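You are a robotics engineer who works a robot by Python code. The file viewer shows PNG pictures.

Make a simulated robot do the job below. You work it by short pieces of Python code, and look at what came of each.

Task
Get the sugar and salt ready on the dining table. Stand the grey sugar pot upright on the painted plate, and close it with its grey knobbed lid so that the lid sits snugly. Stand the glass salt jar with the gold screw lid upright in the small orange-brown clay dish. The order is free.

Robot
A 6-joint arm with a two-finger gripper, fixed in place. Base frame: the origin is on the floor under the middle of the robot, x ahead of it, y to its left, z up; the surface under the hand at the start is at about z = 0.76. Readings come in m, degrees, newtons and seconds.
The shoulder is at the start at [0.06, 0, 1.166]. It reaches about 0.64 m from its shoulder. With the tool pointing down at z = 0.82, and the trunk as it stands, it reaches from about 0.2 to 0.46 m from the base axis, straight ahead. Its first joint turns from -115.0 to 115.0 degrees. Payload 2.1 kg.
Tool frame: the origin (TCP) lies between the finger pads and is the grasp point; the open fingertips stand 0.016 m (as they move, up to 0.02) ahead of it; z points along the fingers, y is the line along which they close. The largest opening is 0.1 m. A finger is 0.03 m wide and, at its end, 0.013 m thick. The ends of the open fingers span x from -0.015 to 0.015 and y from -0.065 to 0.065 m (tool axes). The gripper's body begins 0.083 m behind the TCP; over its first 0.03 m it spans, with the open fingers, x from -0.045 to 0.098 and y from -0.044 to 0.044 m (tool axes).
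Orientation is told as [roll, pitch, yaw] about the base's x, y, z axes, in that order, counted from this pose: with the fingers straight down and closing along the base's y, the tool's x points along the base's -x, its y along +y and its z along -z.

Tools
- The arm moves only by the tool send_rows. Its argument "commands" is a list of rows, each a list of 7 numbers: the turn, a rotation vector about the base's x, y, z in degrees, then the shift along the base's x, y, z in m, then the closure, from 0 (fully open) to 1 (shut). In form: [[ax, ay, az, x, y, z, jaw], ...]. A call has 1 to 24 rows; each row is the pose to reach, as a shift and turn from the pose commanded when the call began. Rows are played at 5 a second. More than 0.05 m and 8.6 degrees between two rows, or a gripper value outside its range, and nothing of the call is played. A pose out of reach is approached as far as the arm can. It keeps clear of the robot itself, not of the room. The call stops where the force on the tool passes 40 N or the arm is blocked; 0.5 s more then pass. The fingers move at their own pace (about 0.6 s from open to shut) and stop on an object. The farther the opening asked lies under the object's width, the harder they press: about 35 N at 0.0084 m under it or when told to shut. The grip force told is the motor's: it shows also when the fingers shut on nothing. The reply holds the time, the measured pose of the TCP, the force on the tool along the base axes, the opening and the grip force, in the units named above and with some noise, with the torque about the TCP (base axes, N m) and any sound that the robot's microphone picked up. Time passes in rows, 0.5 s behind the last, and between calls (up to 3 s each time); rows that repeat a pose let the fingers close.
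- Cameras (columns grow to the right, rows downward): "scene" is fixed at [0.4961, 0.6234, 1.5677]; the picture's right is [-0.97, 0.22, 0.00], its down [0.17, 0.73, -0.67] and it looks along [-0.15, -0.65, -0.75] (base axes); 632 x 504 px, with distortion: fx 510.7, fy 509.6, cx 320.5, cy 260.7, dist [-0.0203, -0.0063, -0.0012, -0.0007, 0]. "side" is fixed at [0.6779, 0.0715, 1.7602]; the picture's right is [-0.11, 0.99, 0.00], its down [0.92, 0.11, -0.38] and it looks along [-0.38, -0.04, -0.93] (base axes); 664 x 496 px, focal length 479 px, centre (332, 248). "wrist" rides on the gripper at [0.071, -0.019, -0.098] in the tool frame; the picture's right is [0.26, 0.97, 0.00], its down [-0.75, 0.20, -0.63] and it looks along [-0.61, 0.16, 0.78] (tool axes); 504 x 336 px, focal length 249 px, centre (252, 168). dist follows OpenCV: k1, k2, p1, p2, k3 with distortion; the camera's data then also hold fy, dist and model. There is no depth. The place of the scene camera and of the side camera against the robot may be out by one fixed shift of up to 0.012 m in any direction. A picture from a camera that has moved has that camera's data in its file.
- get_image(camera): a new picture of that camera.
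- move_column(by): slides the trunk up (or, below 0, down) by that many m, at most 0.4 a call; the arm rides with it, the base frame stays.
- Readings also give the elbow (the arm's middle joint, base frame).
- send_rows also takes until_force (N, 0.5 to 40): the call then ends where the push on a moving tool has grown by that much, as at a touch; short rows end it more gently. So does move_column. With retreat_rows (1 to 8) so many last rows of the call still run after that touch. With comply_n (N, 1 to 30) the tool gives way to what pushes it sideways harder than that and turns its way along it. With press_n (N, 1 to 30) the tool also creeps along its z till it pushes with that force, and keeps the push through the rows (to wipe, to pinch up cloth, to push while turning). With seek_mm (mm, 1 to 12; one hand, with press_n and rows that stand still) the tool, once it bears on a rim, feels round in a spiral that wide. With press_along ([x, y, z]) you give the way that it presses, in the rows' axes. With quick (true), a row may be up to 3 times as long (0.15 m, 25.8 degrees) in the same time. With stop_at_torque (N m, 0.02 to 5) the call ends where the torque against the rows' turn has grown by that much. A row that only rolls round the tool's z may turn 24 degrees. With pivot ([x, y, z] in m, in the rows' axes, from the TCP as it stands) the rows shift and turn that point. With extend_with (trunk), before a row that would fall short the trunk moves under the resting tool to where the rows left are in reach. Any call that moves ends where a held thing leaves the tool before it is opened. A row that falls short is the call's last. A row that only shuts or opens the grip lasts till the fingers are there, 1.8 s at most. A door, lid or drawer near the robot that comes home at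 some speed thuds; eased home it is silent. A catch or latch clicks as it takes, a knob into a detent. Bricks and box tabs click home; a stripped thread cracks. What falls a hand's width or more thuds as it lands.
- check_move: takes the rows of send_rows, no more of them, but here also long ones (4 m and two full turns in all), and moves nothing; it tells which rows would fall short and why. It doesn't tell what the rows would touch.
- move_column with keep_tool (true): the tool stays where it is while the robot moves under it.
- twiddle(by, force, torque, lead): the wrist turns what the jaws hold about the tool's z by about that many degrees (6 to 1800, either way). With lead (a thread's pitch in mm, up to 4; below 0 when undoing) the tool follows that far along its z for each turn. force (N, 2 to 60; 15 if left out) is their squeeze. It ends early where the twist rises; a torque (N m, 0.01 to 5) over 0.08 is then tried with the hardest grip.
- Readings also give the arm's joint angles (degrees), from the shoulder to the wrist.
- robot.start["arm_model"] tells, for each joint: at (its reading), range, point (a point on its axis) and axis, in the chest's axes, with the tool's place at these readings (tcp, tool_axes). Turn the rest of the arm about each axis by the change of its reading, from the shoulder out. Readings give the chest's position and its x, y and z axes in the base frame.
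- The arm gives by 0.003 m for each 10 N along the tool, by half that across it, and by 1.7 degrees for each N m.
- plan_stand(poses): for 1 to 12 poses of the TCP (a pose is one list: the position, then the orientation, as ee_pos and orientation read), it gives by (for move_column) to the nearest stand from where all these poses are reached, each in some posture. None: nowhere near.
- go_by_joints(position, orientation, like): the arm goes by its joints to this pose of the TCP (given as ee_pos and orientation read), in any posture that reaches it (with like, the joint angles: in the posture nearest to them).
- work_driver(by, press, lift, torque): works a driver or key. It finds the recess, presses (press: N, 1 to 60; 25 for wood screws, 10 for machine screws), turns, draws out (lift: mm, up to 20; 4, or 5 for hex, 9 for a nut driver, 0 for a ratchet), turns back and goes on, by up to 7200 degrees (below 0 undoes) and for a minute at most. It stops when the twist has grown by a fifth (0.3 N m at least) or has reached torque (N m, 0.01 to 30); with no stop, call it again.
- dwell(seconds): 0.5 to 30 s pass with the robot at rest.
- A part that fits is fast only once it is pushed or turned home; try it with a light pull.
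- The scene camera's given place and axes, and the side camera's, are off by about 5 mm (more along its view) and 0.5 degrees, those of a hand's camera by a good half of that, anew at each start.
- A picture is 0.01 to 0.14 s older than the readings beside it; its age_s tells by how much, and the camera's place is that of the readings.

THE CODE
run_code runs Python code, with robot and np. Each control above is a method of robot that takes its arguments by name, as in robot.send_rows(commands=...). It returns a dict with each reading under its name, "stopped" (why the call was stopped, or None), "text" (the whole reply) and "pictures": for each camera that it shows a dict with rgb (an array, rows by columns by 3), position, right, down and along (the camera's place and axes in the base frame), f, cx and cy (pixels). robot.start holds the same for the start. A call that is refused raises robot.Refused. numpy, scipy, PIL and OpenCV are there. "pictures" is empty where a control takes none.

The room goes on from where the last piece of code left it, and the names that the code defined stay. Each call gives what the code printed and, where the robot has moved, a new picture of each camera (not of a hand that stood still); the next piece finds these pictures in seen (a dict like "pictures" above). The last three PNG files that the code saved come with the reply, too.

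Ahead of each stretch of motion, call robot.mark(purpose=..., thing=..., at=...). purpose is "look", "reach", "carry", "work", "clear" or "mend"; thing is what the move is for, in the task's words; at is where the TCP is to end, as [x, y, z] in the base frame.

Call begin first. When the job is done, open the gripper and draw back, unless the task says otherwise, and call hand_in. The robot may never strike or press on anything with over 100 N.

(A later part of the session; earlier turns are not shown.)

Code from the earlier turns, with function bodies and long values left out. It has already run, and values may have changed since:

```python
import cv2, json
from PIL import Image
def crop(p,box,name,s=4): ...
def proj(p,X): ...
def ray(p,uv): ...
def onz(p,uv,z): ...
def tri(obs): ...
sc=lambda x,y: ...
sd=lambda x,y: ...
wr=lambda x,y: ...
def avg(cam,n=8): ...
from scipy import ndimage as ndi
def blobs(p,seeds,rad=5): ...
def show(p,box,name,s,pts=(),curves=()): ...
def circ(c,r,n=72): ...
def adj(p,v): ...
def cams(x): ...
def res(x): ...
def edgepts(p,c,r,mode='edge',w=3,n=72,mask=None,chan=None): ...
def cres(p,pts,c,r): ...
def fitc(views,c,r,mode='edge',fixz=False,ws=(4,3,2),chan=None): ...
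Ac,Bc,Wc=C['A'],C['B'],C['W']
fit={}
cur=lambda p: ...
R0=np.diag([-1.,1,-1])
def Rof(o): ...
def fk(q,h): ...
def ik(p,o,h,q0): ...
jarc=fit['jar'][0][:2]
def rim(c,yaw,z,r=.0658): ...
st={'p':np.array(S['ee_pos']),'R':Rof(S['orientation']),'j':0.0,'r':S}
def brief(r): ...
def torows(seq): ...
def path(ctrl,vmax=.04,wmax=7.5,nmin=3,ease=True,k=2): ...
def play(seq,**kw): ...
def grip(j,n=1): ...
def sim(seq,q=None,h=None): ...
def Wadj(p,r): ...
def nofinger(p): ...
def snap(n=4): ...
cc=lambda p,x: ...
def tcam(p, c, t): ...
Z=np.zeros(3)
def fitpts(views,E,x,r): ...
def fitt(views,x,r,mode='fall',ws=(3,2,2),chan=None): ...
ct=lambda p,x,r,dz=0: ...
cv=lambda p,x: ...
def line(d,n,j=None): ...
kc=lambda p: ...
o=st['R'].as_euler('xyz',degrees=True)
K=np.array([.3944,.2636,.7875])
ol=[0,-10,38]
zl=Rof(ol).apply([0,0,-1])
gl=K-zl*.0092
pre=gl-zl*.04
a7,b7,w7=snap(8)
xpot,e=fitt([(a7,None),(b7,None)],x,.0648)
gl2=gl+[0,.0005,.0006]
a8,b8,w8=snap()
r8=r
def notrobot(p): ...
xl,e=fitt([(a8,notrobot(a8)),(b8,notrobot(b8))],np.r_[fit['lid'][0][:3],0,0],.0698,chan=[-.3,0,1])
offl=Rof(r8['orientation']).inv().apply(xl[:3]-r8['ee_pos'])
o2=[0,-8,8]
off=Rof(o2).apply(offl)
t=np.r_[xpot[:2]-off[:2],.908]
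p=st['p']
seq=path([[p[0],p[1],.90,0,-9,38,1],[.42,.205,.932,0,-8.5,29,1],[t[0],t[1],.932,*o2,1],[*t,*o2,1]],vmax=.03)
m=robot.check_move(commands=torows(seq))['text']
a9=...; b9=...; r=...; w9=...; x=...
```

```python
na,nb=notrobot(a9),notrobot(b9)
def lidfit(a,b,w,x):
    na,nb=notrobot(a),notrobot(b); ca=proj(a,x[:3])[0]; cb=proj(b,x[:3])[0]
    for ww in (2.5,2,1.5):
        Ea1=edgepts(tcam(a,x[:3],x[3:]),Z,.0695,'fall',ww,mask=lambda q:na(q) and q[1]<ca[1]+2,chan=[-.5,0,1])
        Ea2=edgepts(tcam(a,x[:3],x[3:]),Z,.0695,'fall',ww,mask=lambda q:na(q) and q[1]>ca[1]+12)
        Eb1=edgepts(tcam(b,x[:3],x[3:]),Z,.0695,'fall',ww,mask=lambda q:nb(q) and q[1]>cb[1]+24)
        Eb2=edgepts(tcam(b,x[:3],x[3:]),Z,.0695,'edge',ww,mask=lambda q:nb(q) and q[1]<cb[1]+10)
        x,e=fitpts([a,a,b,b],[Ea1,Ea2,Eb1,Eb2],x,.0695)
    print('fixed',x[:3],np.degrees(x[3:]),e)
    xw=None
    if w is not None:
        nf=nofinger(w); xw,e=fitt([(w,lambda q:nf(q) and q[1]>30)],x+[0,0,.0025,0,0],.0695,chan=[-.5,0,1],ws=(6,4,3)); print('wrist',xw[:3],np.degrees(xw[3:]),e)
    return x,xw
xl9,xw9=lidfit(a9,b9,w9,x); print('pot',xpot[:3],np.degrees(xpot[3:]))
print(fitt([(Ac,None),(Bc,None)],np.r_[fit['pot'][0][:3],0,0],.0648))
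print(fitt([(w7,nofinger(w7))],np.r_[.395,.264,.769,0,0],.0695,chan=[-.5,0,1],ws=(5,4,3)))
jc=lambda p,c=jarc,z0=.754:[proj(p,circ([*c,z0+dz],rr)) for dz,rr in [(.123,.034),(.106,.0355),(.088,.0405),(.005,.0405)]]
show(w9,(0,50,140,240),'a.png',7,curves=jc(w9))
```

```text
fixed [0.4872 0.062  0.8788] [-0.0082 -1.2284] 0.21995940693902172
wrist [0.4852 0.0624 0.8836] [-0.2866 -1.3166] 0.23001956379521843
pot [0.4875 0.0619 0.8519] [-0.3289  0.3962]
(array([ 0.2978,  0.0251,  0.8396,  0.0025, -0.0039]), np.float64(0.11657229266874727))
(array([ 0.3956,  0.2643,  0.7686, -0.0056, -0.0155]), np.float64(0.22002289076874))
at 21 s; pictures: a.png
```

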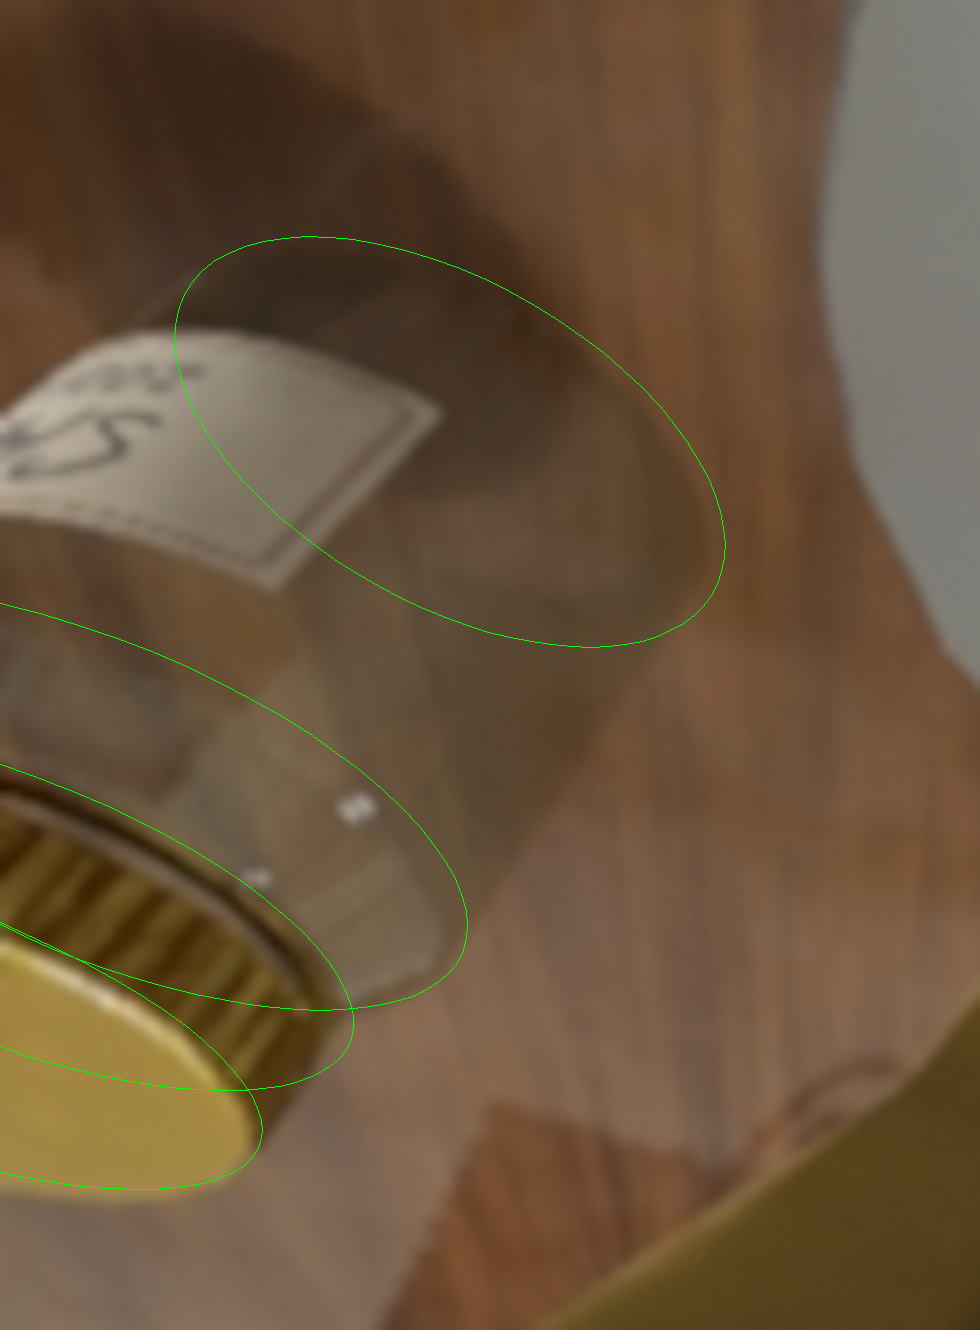

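```python
p=st['p'].copy()
seq=[]
for i,dz in enumerate([.004,.008,.011,.014,.017,.0195,.022,.024,.026,.028]):
    k=min(1,(i+1)/2); seq.append((p+[.0013*k,0,-dz],Rof([-.1*k,-8+1.3*k,8]),1))
m=robot.check_move(commands=torows(seq))['text']; print(m)
if 'every row' in m:
    r=play(seq,until_force=5)
    a10,b10,w10=snap(8)
    c=np.array(r['ee_pos'])+Rof(r['orientation']).apply(offl)+[0,0,.001]
    x,xw=lidfit(a10,b10,w10,np.r_[c,0,0])
    show(a10,(190,210,350,370),'a.png',7);show(b10,(280,270,410,400),'c.png',8,curves=[ct(b10,x,.0695)])
```

```text
every row is in reach
{'stopped': "stopped in row 10: the force on the tool changed by as much as was asked; the commanded pose now lies on the row's line, as far along as the tool got", 'time_s': 23.6, 'ee_pos': [0.4862, 0.064, 0.8865], 'orientation': [-0.1, -6.8, 8.2], 'ft_force': [0.8, -0.6, 1.0], 'wrist_torque': [-0.05, -0.01, 0.0], 'finger_gap': 0.0159, 'grip_force': 34.8, 'joint angles': [-8.5, 60.5, 0.0, 50.3, 0.0, 62.2, 0.4], 'chest position': [0.0005, -0.0001, 1.0659]}
fixed [0.4878 0.0625 0.859 ] [-0.4638 -1.3451] 0.39356580440719435
wrist [0.4847 0.0627 0.8613] [-0.8237 -0.0704] 0.2202183232735198
at 24 s; pictures: scene, wrist, side, a.png, c.png
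```

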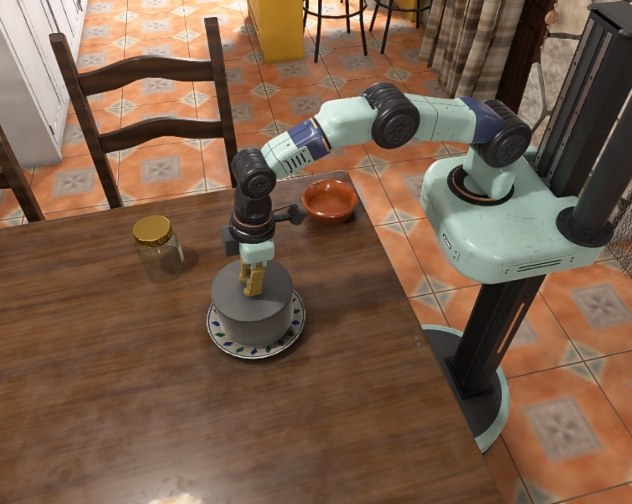

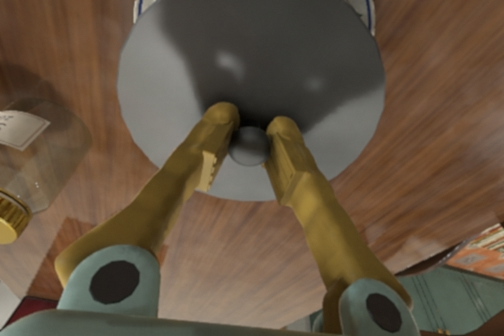

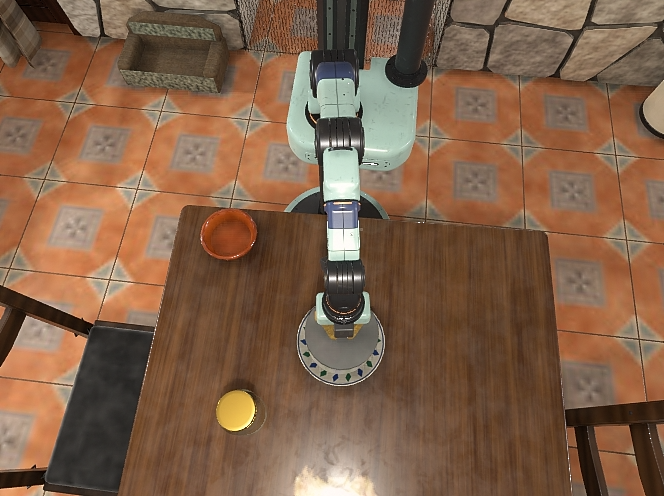

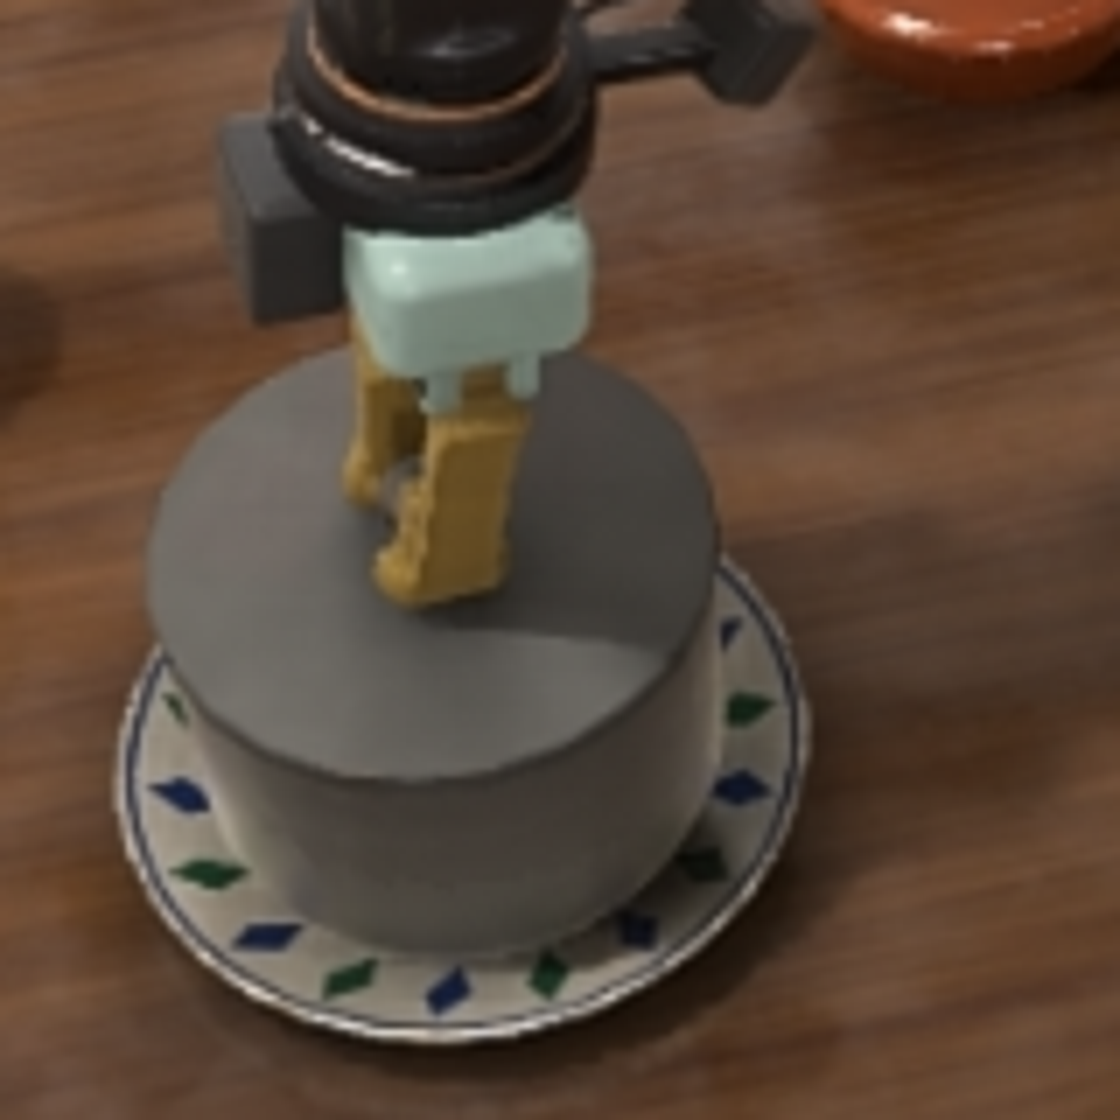

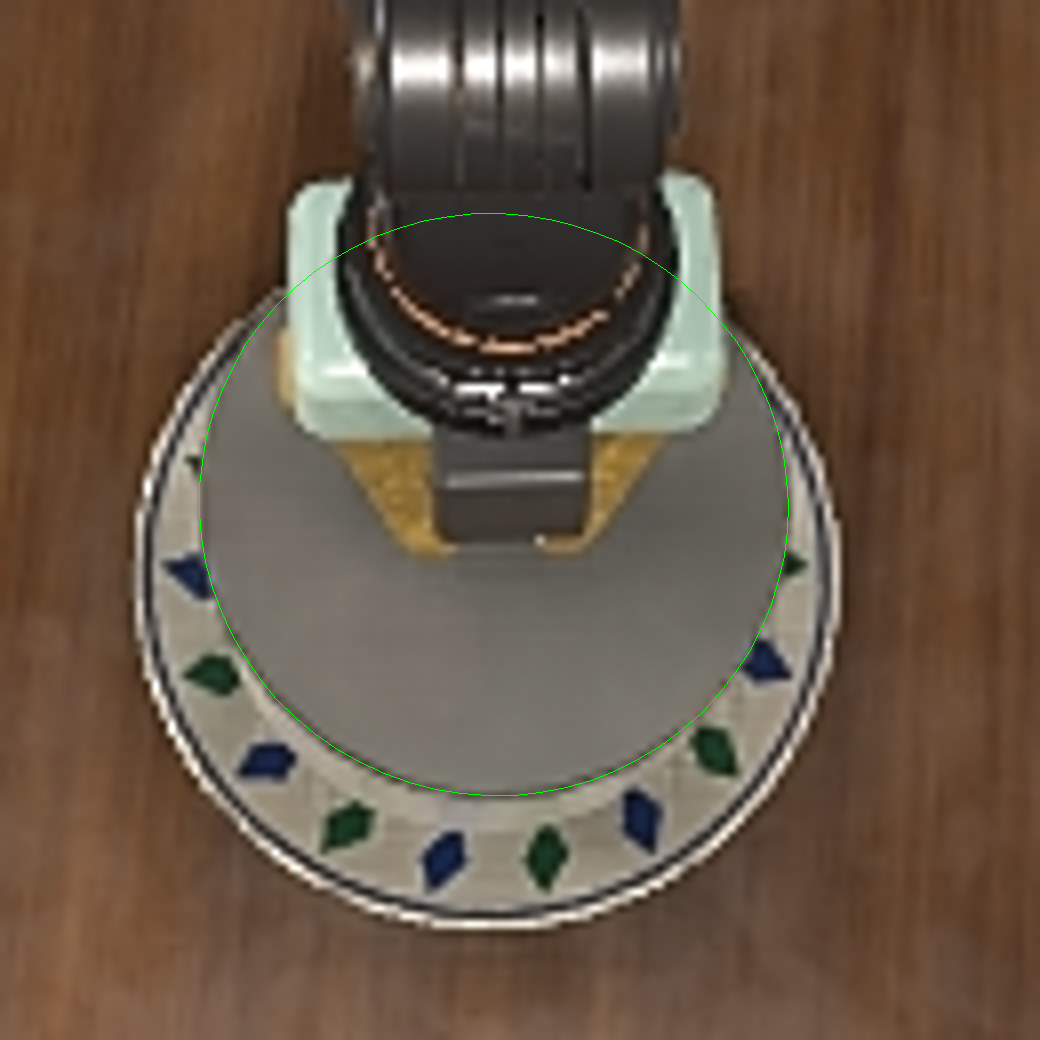

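```python
robot.mark(purpose='work',thing='grey knobbed lid',at=[float(a) for a in st['p']-[0,0,.002]])
r=play([(st['p'],st['R'],1)]*5,press_n=18,press_along=[0,0,-1])
print(r['text'])
a11,b11,w11=snap(8)
x,xw=lidfit(a11,b11,w11,x)
show(a11,(190,210,350,370),'a.png',7);show(w11,(0,0,504,336),'b.png',3)
```

```text
{'stopped': None, 'time_s': 24.7, 'ee_pos': [0.4853, 0.0645, 0.8857], 'orientation': [0.2, -7.6, 8.2], 'ft_force': [1.0, 1.2, 17.2], 'wrist_torque': [0.02, -0.05, -0.01], 'finger_gap': 0.0157, 'grip_force': 34.6, 'joint angles': [-8.4, 60.5, 0.0, 50.8, 0.1, 61.2, 0.2], 'chest position': [-0.0017, 0.0007, 1.0669]}
time_s: 24.7
ee_pos: [0.4853, 0.0645, 0.8857]
orientation: [0.2, -7.6, 8.2]
ft_force: [1.0, 1.2, 17.2]
mean force: [1.83, 1.7, 12.35]
wrist_torque: [0.02, -0.05, -0.01]
finger_gap: 0.0157
grip_force: 34.6
joint angles: [-8.4, 60.5, 0.0, 50.8, 0.1, 61.2, 0.2]
elbow: [0.2655, 0.0299, 1.1457]
joints allow a turn about the tool's z of: [170.0, -170.0]
trunk travel left (down, up): [-0.701, 0.289]
chest position: [-0.0017, 0.0007, 1.0669]
chest axes: [[1.0, 0.0002, 0.0023], [-0.0002, 1.0, -0.0003], [-0.0023, 0.0003, 1.0]]
fixed [0.4867 0.0621 0.8615] [-3.443   1.9733] 0.27552473583063913
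wrist [0.4872 0.0617 0.8603] [-0.8022 -0.2283] 0.2179904773098357
at 25 s; pictures: scene, wrist, side, a.png, b.png
```

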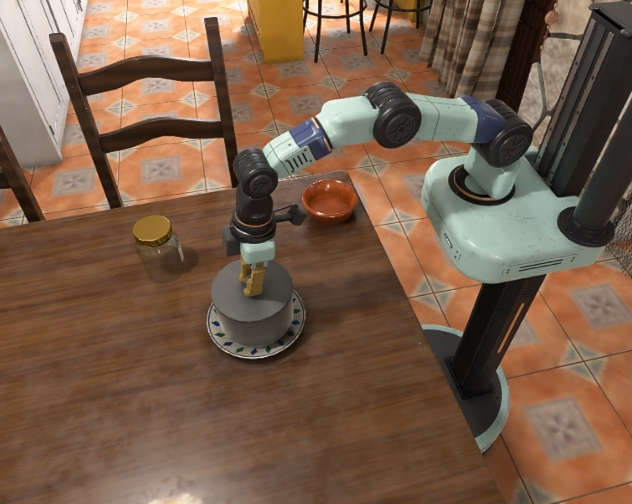

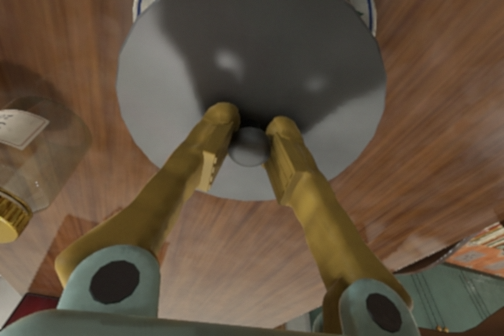

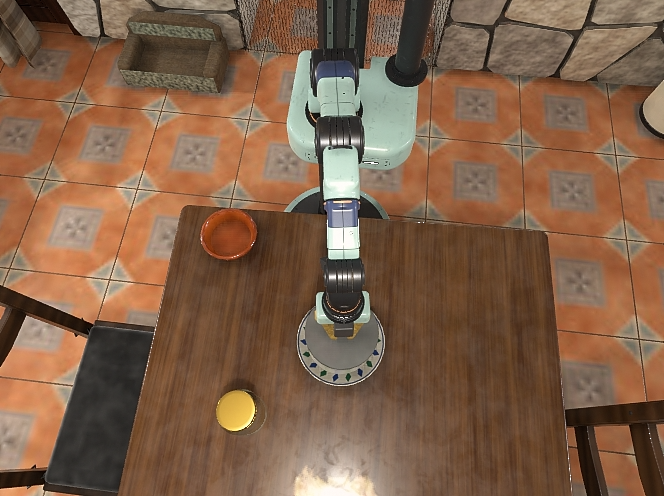

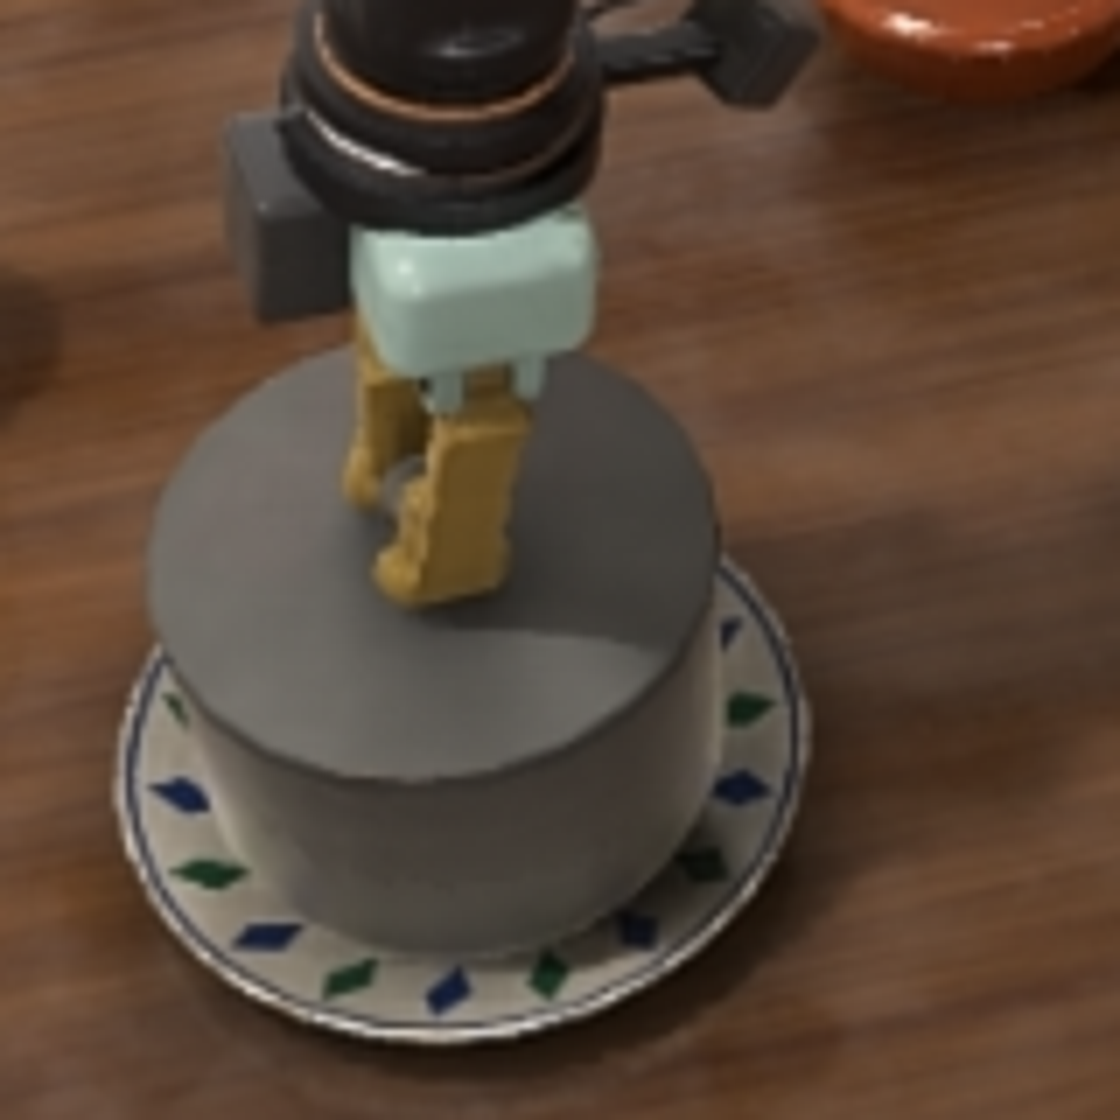

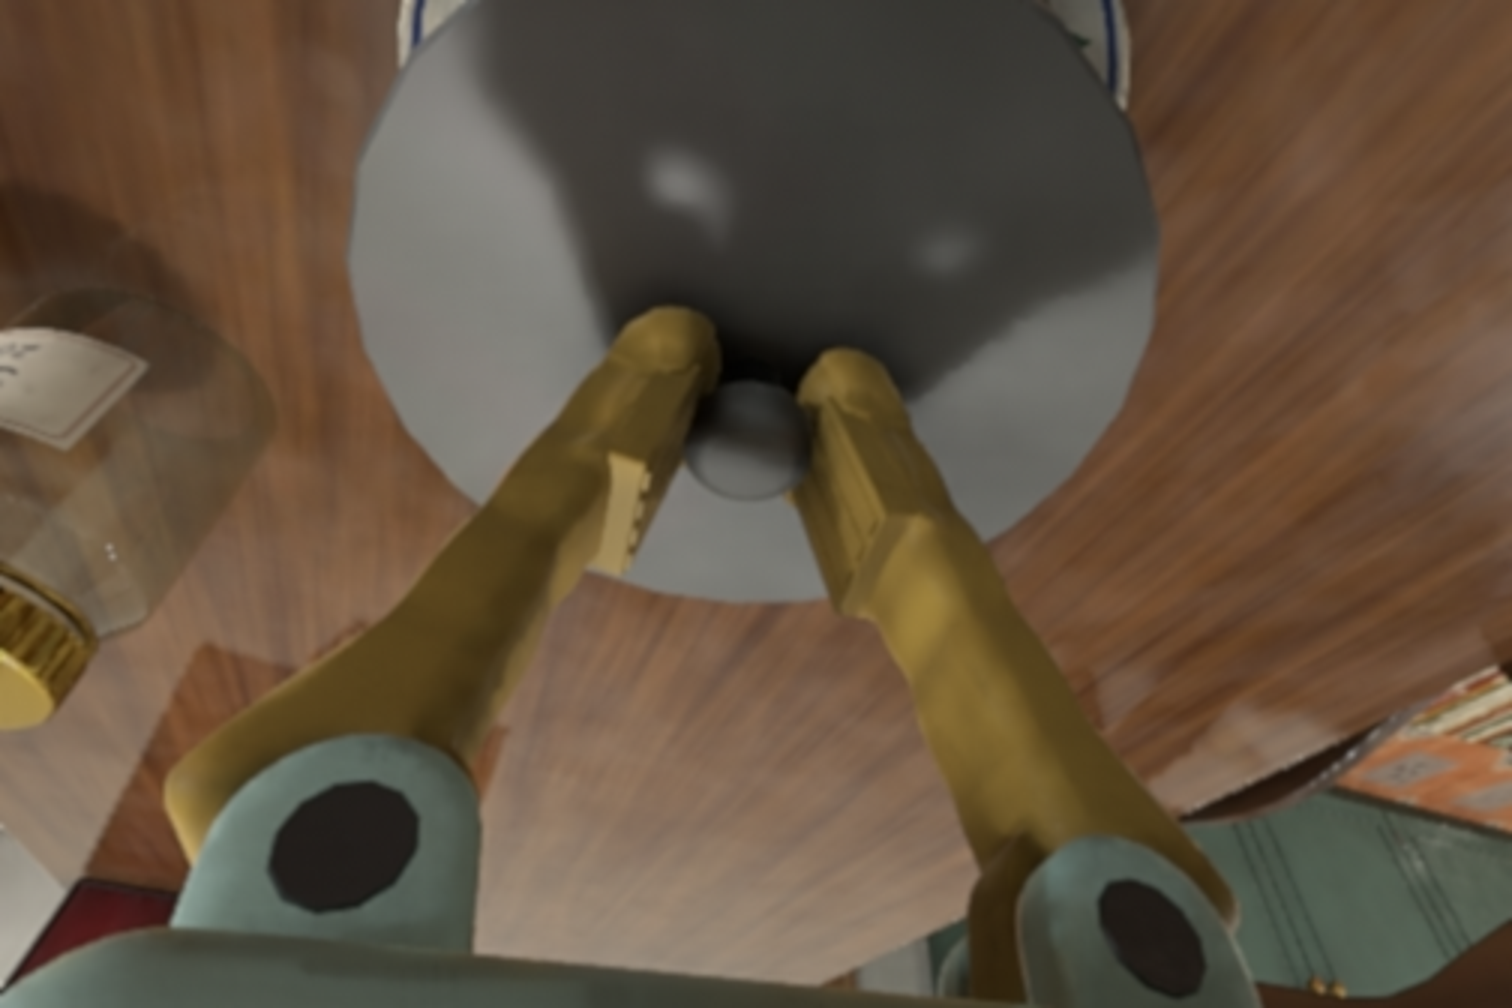

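```python
robot.mark(purpose='work',thing='grey knobbed lid',at=[float(a) for a in st['p']+[0,0,.003]])
seq=line([0,0,.009],4)
r=play(seq); print(r['text'])
a12,b12,w12=snap(8)
def strip(ps,box,name,s=8,gain=1.8):
    ims=[np.array(Image.fromarray(np.clip(p['rgb']*gain,0,255).astype(np.uint8)).crop(box).resize(((box[2]-box[0])*s,(box[3]-box[1])*s),Image.BICUBIC)) for p in ps]
    Image.fromarray(np.vstack(ims)).save(name)
strip([a7,a11,a12],(200,285,305,335),'a.png',10)
```

```text
{'stopped': None, 'time_s': 26.1, 'ee_pos': [0.4846, 0.0625, 0.8862], 'orientation': [0.2, -6.8, 8.2], 'ft_force': [-0.1, 0.6, -1.2], 'wrist_torque': [0.02, 0.03, 0.0], 'finger_gap': 0.0157, 'grip_force': 35.1, 'joint angles': [-8.5, 60.1, 0.0, 50.8, 0.0, 62.1, 0.2], 'chest position': [0.0002, 0.0014, 1.0661]}
time_s: 26.1
ee_pos: [0.4846, 0.0625, 0.8862]
orientation: [0.2, -6.8, 8.2]
ft_force: [-0.1, 0.6, -1.2]
wrist_torque: [0.02, 0.03, 0.0]
finger_gap: 0.0157
grip_force: 35.1
joint angles: [-8.5, 60.1, 0.0, 50.8, 0.0, 62.1, 0.2]
elbow: [0.2627, 0.0304, 1.1483]
joints allow a turn about the tool's z of: [170.0, -170.0]
trunk travel left (down, up): [-0.701, 0.289]
chest position: [0.0002, 0.0014, 1.0661]
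chest axes: [[1.0, -0.0002, -0.0001], [0.0002, 1.0, -0.0003], [0.0001, 0.0003, 1.0]]
at 26 s; pictures: scene, wrist, side, a.png
```

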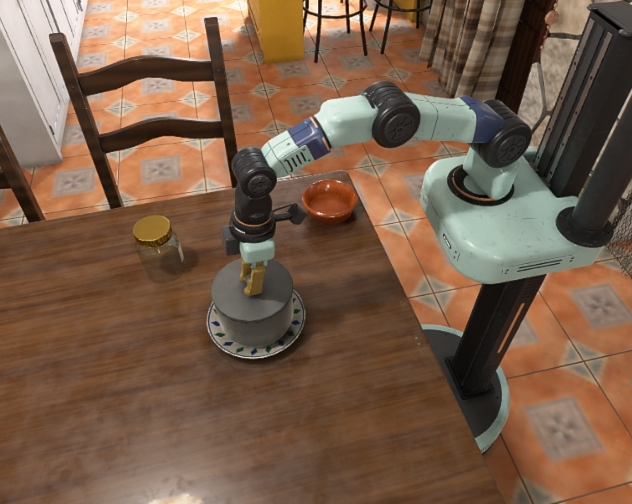

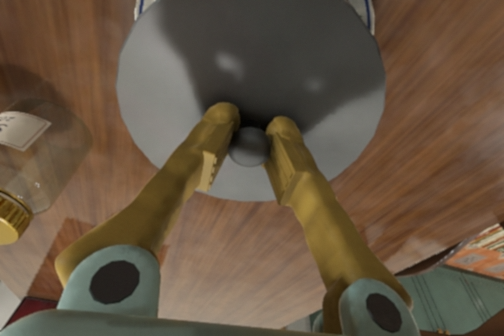

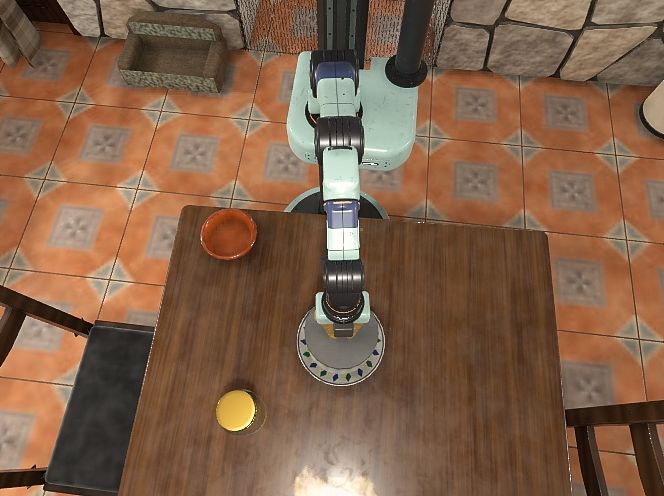

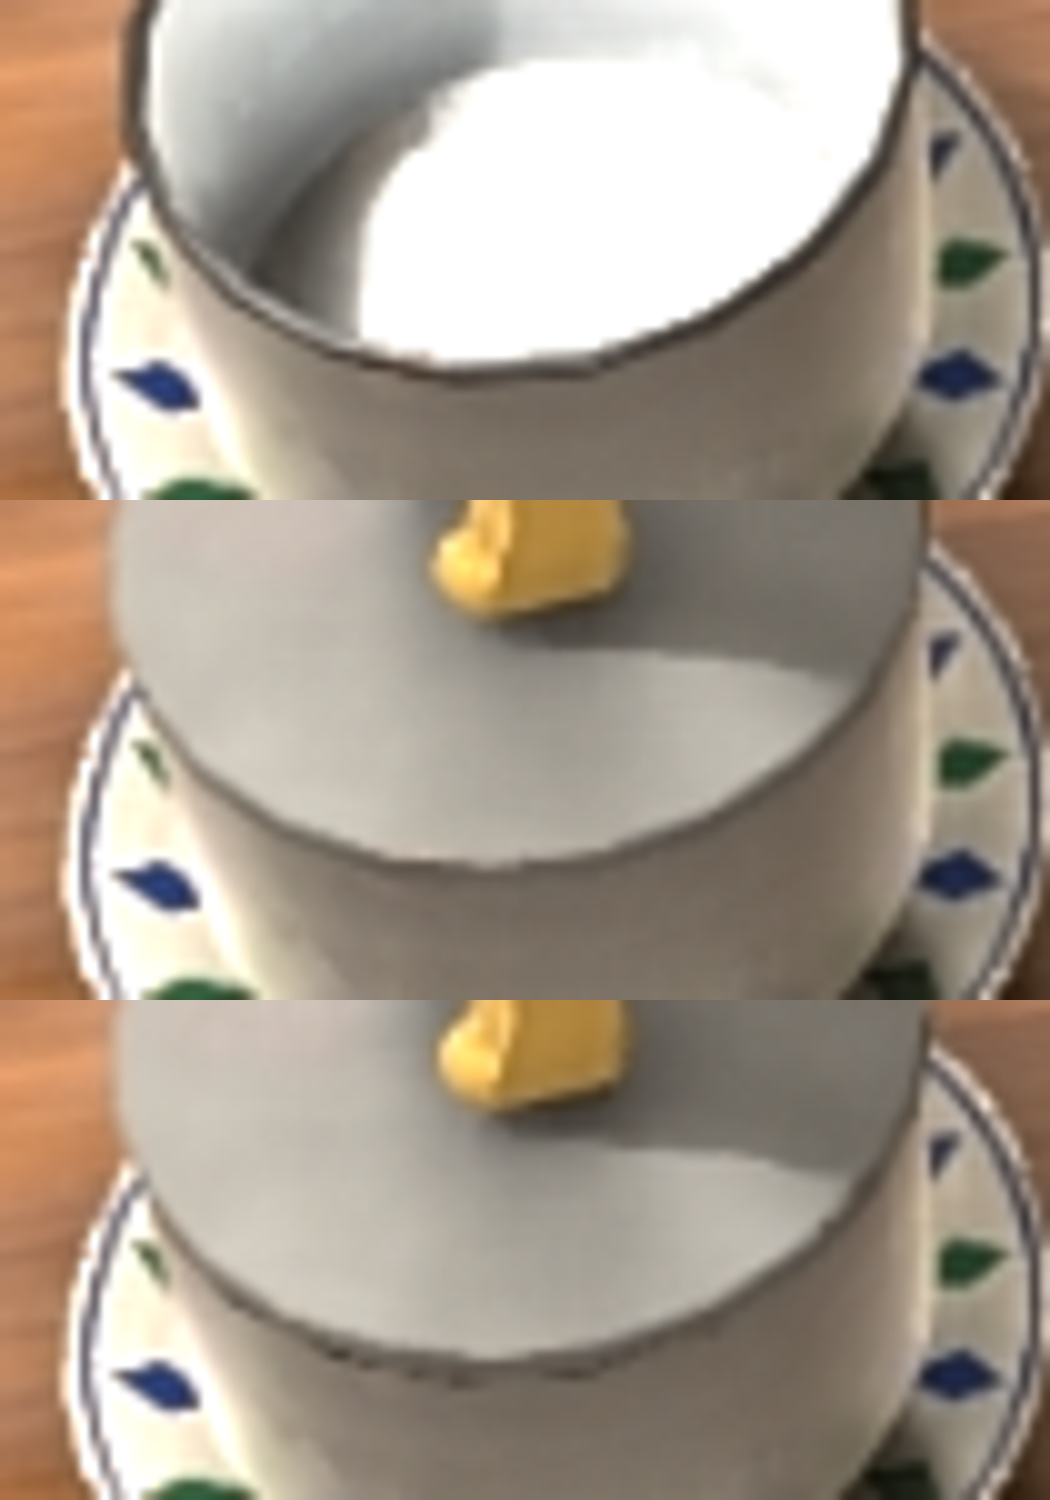

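```python
robot.mark(purpose='work',thing='grey knobbed lid',at=[.4855,.0632,.8995])
r=play(line([.0007,.0005,.013],3),until_force=3.5)
a13,b13,w13=snap(10)
c=np.array(r['ee_pos'])+Rof(r['orientation']).apply(offl)+[0,0,.001]
x,xw=lidfit(a13,b13,w13,np.r_[c,0,0]); print('pot',xpot[:3],np.degrees(xpot[3:]))
strip([a7,a13,a9],(200,280,305,330),'a.png',10)
```

```text
{'stopped': None, 'time_s': 27.1, 'ee_pos': [0.4875, 0.0649, 0.9], 'orientation': [0.2, -6.8, 8.2], 'ft_force': [-0.4, -1.1, -0.6], 'wrist_torque': [-0.01, 0.0, -0.03], 'finger_gap': 0.0157, 'grip_force': 35.1, 'joint angles': [-8.5, 59.3, 0.0, 48.7, 0.0, 65.1, 0.3], 'chest position': [0.0002, 0.0013, 1.0661]}
fixed [0.4879 0.0614 0.8721] [-0.7143 -1.2093] 0.36279263803271633
wrist [0.4869 0.0621 0.8755] [-0.6648  0.4189] 0.20935925317417256
pot [0.4875 0.0619 0.8519] [-0.3289  0.3962]
at 27 s; pictures: scene, wrist, side, a.png
```

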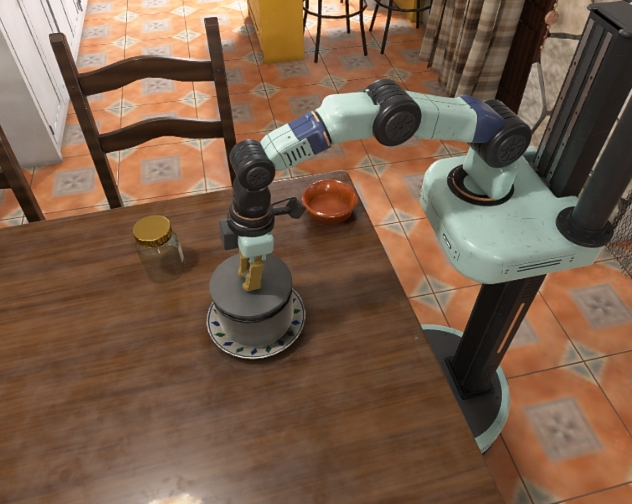

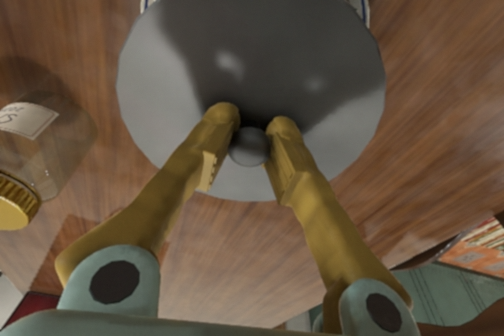

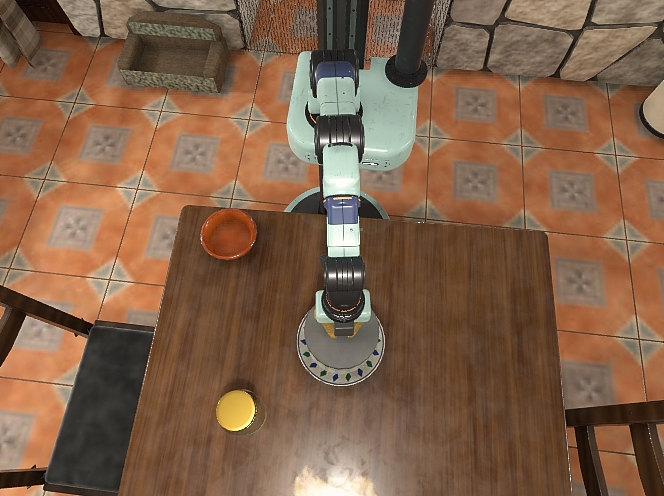

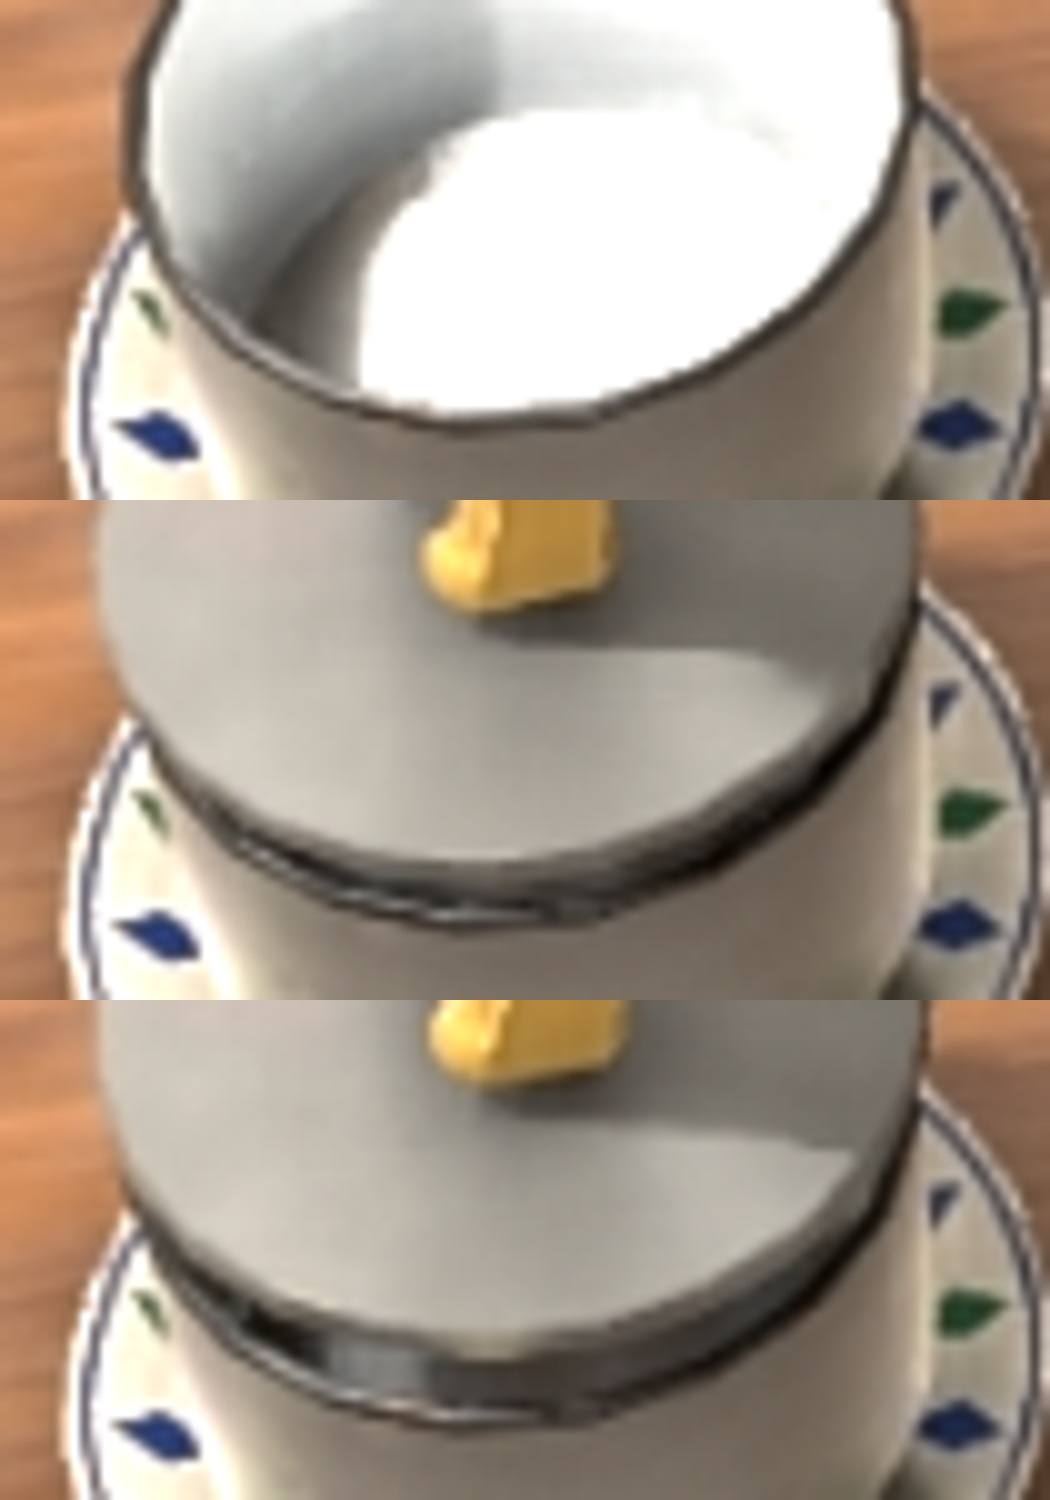

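```python
robot.mark(purpose='work',thing='grey knobbed lid',at=[.486,.064,.885])
r=play(line([-.0003,0,-.0135],4),until_force=6)
pz=np.array(r['ee_pos'])
r=play([(st['p'],st['R'],1)]*8,press_n=30,press_along=[0,0,-1]); print(r['text'])
a14,b14,w14=snap(10)
strip([a7,a11,a14],(200,280,305,330),'a.png',10)
```

```text
{'stopped': None, 'time_s': 28.4, 'ee_pos': [0.4875, 0.0631, 0.8855], 'orientation': [0.2, -6.8, 8.2], 'ft_force': [0.0, -0.1, -1.6], 'wrist_torque': [0.01, 0.01, 0.02], 'finger_gap': 0.0157, 'grip_force': 35.1, 'joint angles': [-8.4, 60.6, 0.0, 50.1, 0.1, 62.4, 0.2], 'chest position': [0.0004, 0.0013, 1.0661]}
{'stopped': None, 'time_s': 30.2, 'ee_pos': [0.4858, 0.0644, 0.8836], 'orientation': [0.0, -8.0, 8.1], 'ft_force': [2.7, 0.1, 29.5], 'wrist_torque': [-0.06, 0.0, 0.0], 'finger_gap': 0.0152, 'grip_force': 35.2, 'joint angles': [-8.6, 61.1, 0.0, 50.3, -0.1, 60.9, 0.4], 'chest position': [-0.0024, 0.0, 1.0658]}
time_s: 30.2
ee_pos: [0.4858, 0.0644, 0.8836]
orientation: [0.0, -8.0, 8.1]
ft_force: [2.7, 0.1, 29.5]
mean force: [2.15, 0.01, 22.11]
wrist_torque: [-0.06, 0.0, 0.0]
finger_gap: 0.0152
grip_force: 35.2
joint angles: [-8.6, 61.1, 0.0, 50.3, -0.1, 60.9, 0.4]
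elbow: [0.2602, 0.0286, 1.147]
joints allow a turn about the tool's z of: [170.0, -170.0]
trunk travel left (down, up): [-0.701, 0.289]
chest position: [-0.0024, 0.0, 1.0658]
chest axes: [[1.0, 0.0, 0.0041], [0.0, 1.0, 0.0004], [-0.0041, -0.0004, 1.0]]
at 30 s; pictures: scene, wrist, side, a.png
```

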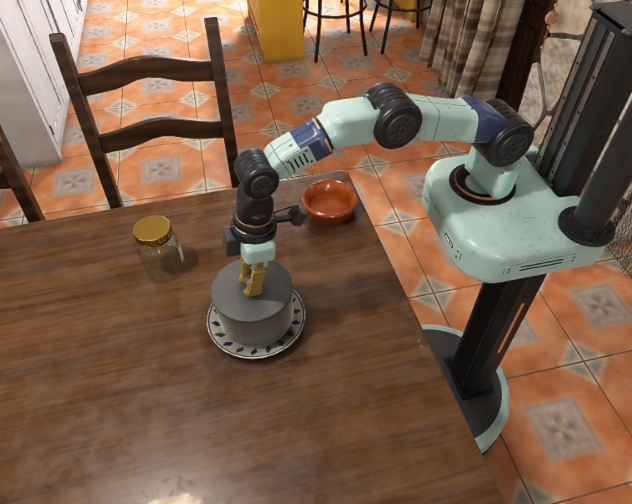

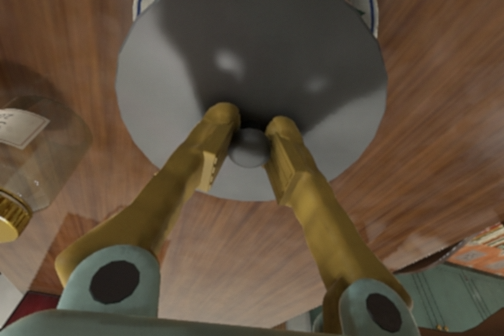

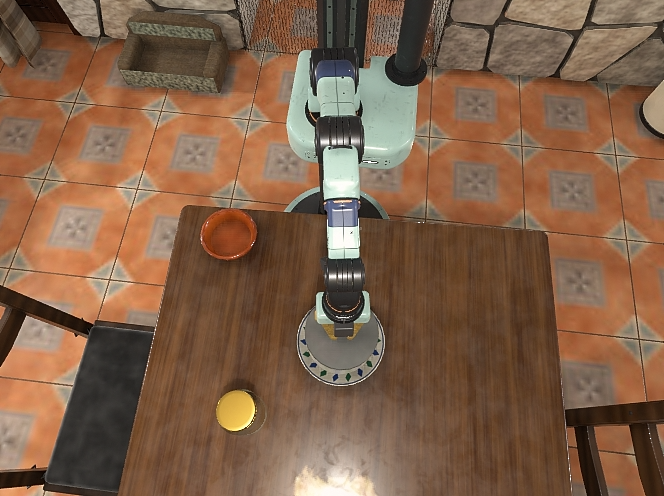

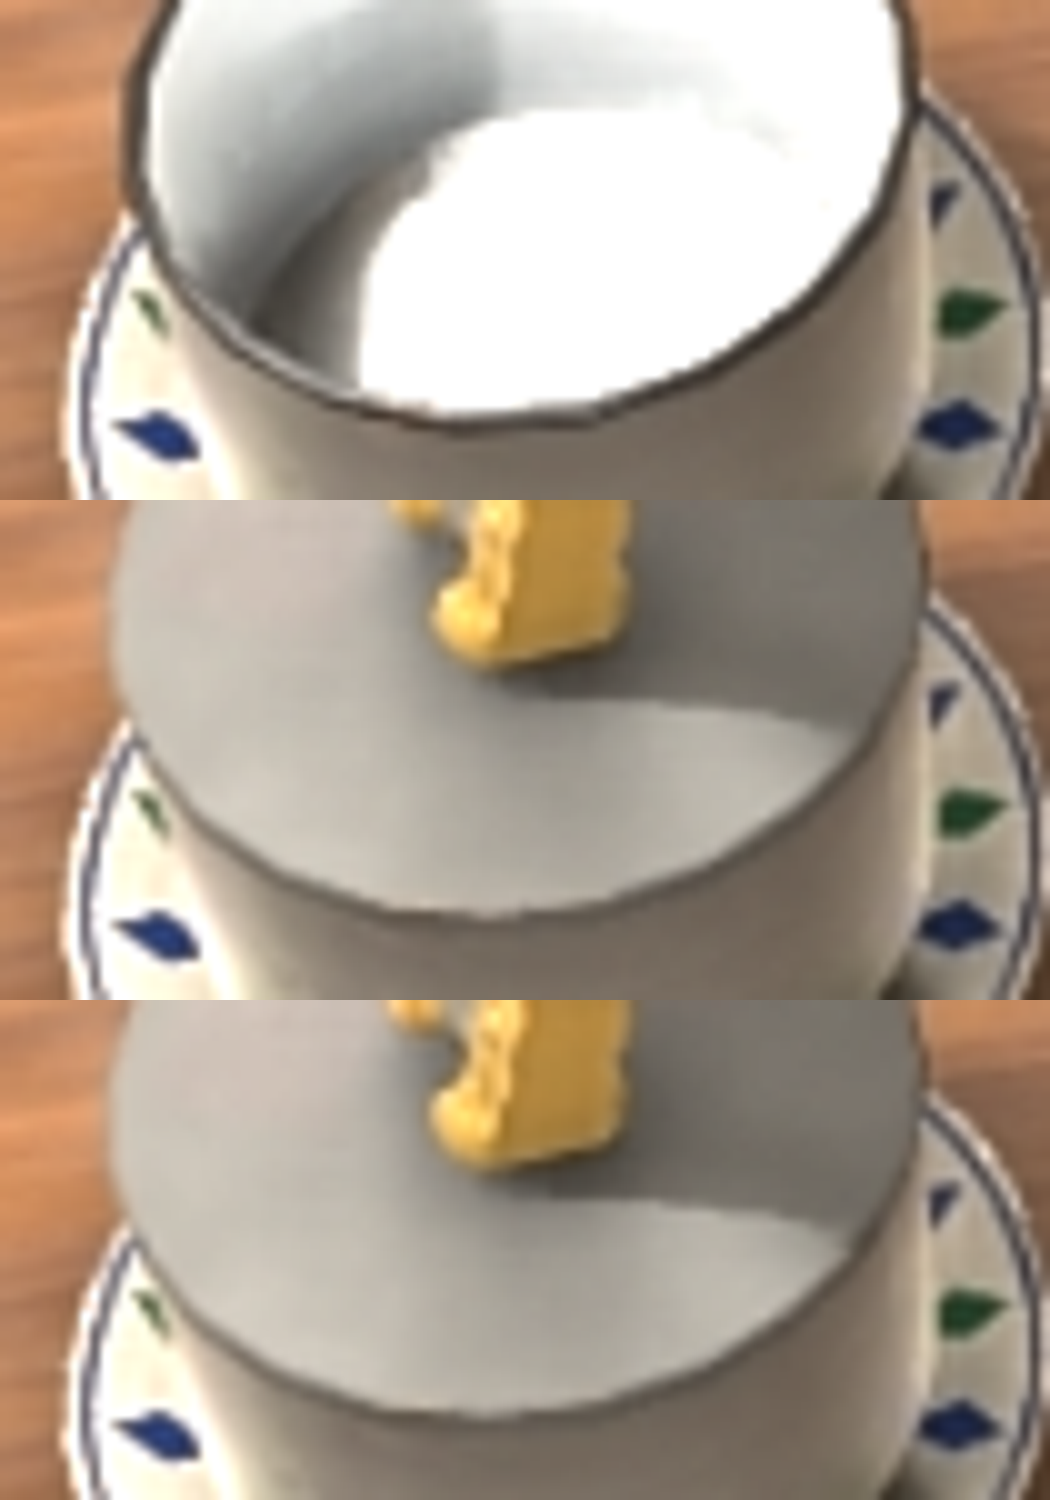

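```python
robot.mark(purpose='clear',thing='grey knobbed lid',at=[.486,.064,.92])
seq=line([0,0,.0125],3); seq.append((seq[-1][0],seq[-1][1],.55))
r=play(seq)
st['p']=np.array([.4863,.064,r['ee_pos'][2]]); st['R']=Rof([-.1,-6.7,8])
def radial(seq):
    out=[]
    for p,R,j in seq:
        e=R.as_euler('xyz',degrees=True); out.append((p,Rof([0,e[1],np.degrees(np.arctan2(p[1],p[0]-.06))]),j))
    return out
yj=np.degrees(np.arctan2(jarc[1],jarc[0]-.06)); oj=[0,-66,yj]; zj=Rof(oj).apply([0,0,-1])
gj=np.r_[jarc,.826]-zj*.002; prej=gj-zj*.078; print(gj,prej)
seqj=radial(path([[.484,.0637,.925,0,-10,8,.45],[.515,-.015,.948,0,-38,0,.15],[*(prej+[0,0,.07]),*oj,0]],vmax=.03,wmax=7.5))
q=sim(seqj); print(robot.check_move(commands=torows(seqj))['text'])
```

```text
{'stopped': None, 'time_s': 31.9, 'ee_pos': [0.4845, 0.0645, 0.8867], 'orientation': [-0.1, -6.9, 8.1], 'ft_force': [-0.8, 2.4, 5.8], 'wrist_torque': [-0.09, 0.05, -0.02], 'finger_gap': 0.0449, 'grip_force': 0.0, 'joint angles': [-8.6, 60.7, 0.0, 49.9, -0.1, 62.5, 0.5], 'chest position': [-0.0011, 0.0, 1.0662]}
[ 0.6482 -0.1062  0.8268] [ 0.5781 -0.0935  0.8585]
[0.486 0.063 0.898] [ 0.  -8.   8.4] 0.52 [-8. 58.  0. 53. -0. 62.  0.] 0.0
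[0.489 0.053 0.92 ] [  0.  -13.3   7. ] 0.43 [-7. 49.  0. 64. -0. 53.  0.] 0.0
[0.495 0.035 0.933] [  0.  -20.2   4.6] 0.34 [-5. 42.  0. 76. -0. 42.  0.] 0.0
[0.503 0.016 0.939] [  0.  -27.1   2. ] 0.27 [-2. 38.  0. 85. -0. 30.  0.] 0.0
[ 0.514 -0.004  0.941] [ -0.  -34.   -0.5] 0.21 [ 0. 36.  0. 92. -0. 18.  0.] 0.0
[ 0.526 -0.023  0.94 ] [  0.  -40.8  -2.8] 0.15 [ 3. 37.  0. 96. -0.  6.  0.] 0.0
[ 0.539 -0.042  0.939] [  0.  -47.6  -5. ] 0.11 [ 5. 39.  0. 99.  0. -6. -0.] 0.0
[ 0.553 -0.061  0.936] [  0.  -54.4  -7.1] 0.07 [  7.  43.   0.  99.   0. -17.  -0.] 0.0
[ 0.566 -0.079  0.932] [  0.  -60.7  -8.8] 0.03 [  9.  48.   0.  98.   0. -27.  -0.] 0.0
[ 0.575 -0.089  0.93 ] [  0.  -64.6  -9.9] 0.01 [ 10.  52.   0.  96.   0. -32.  -0.] 0.0
[ 0.578 -0.094  0.929] [  0.  -66.  -10.2] 0.0 [ 10.  53.   0.  95.   0. -34.  -0.] 0.0
every row is in reach
at 32 s; pictures: scene, wrist, side
```

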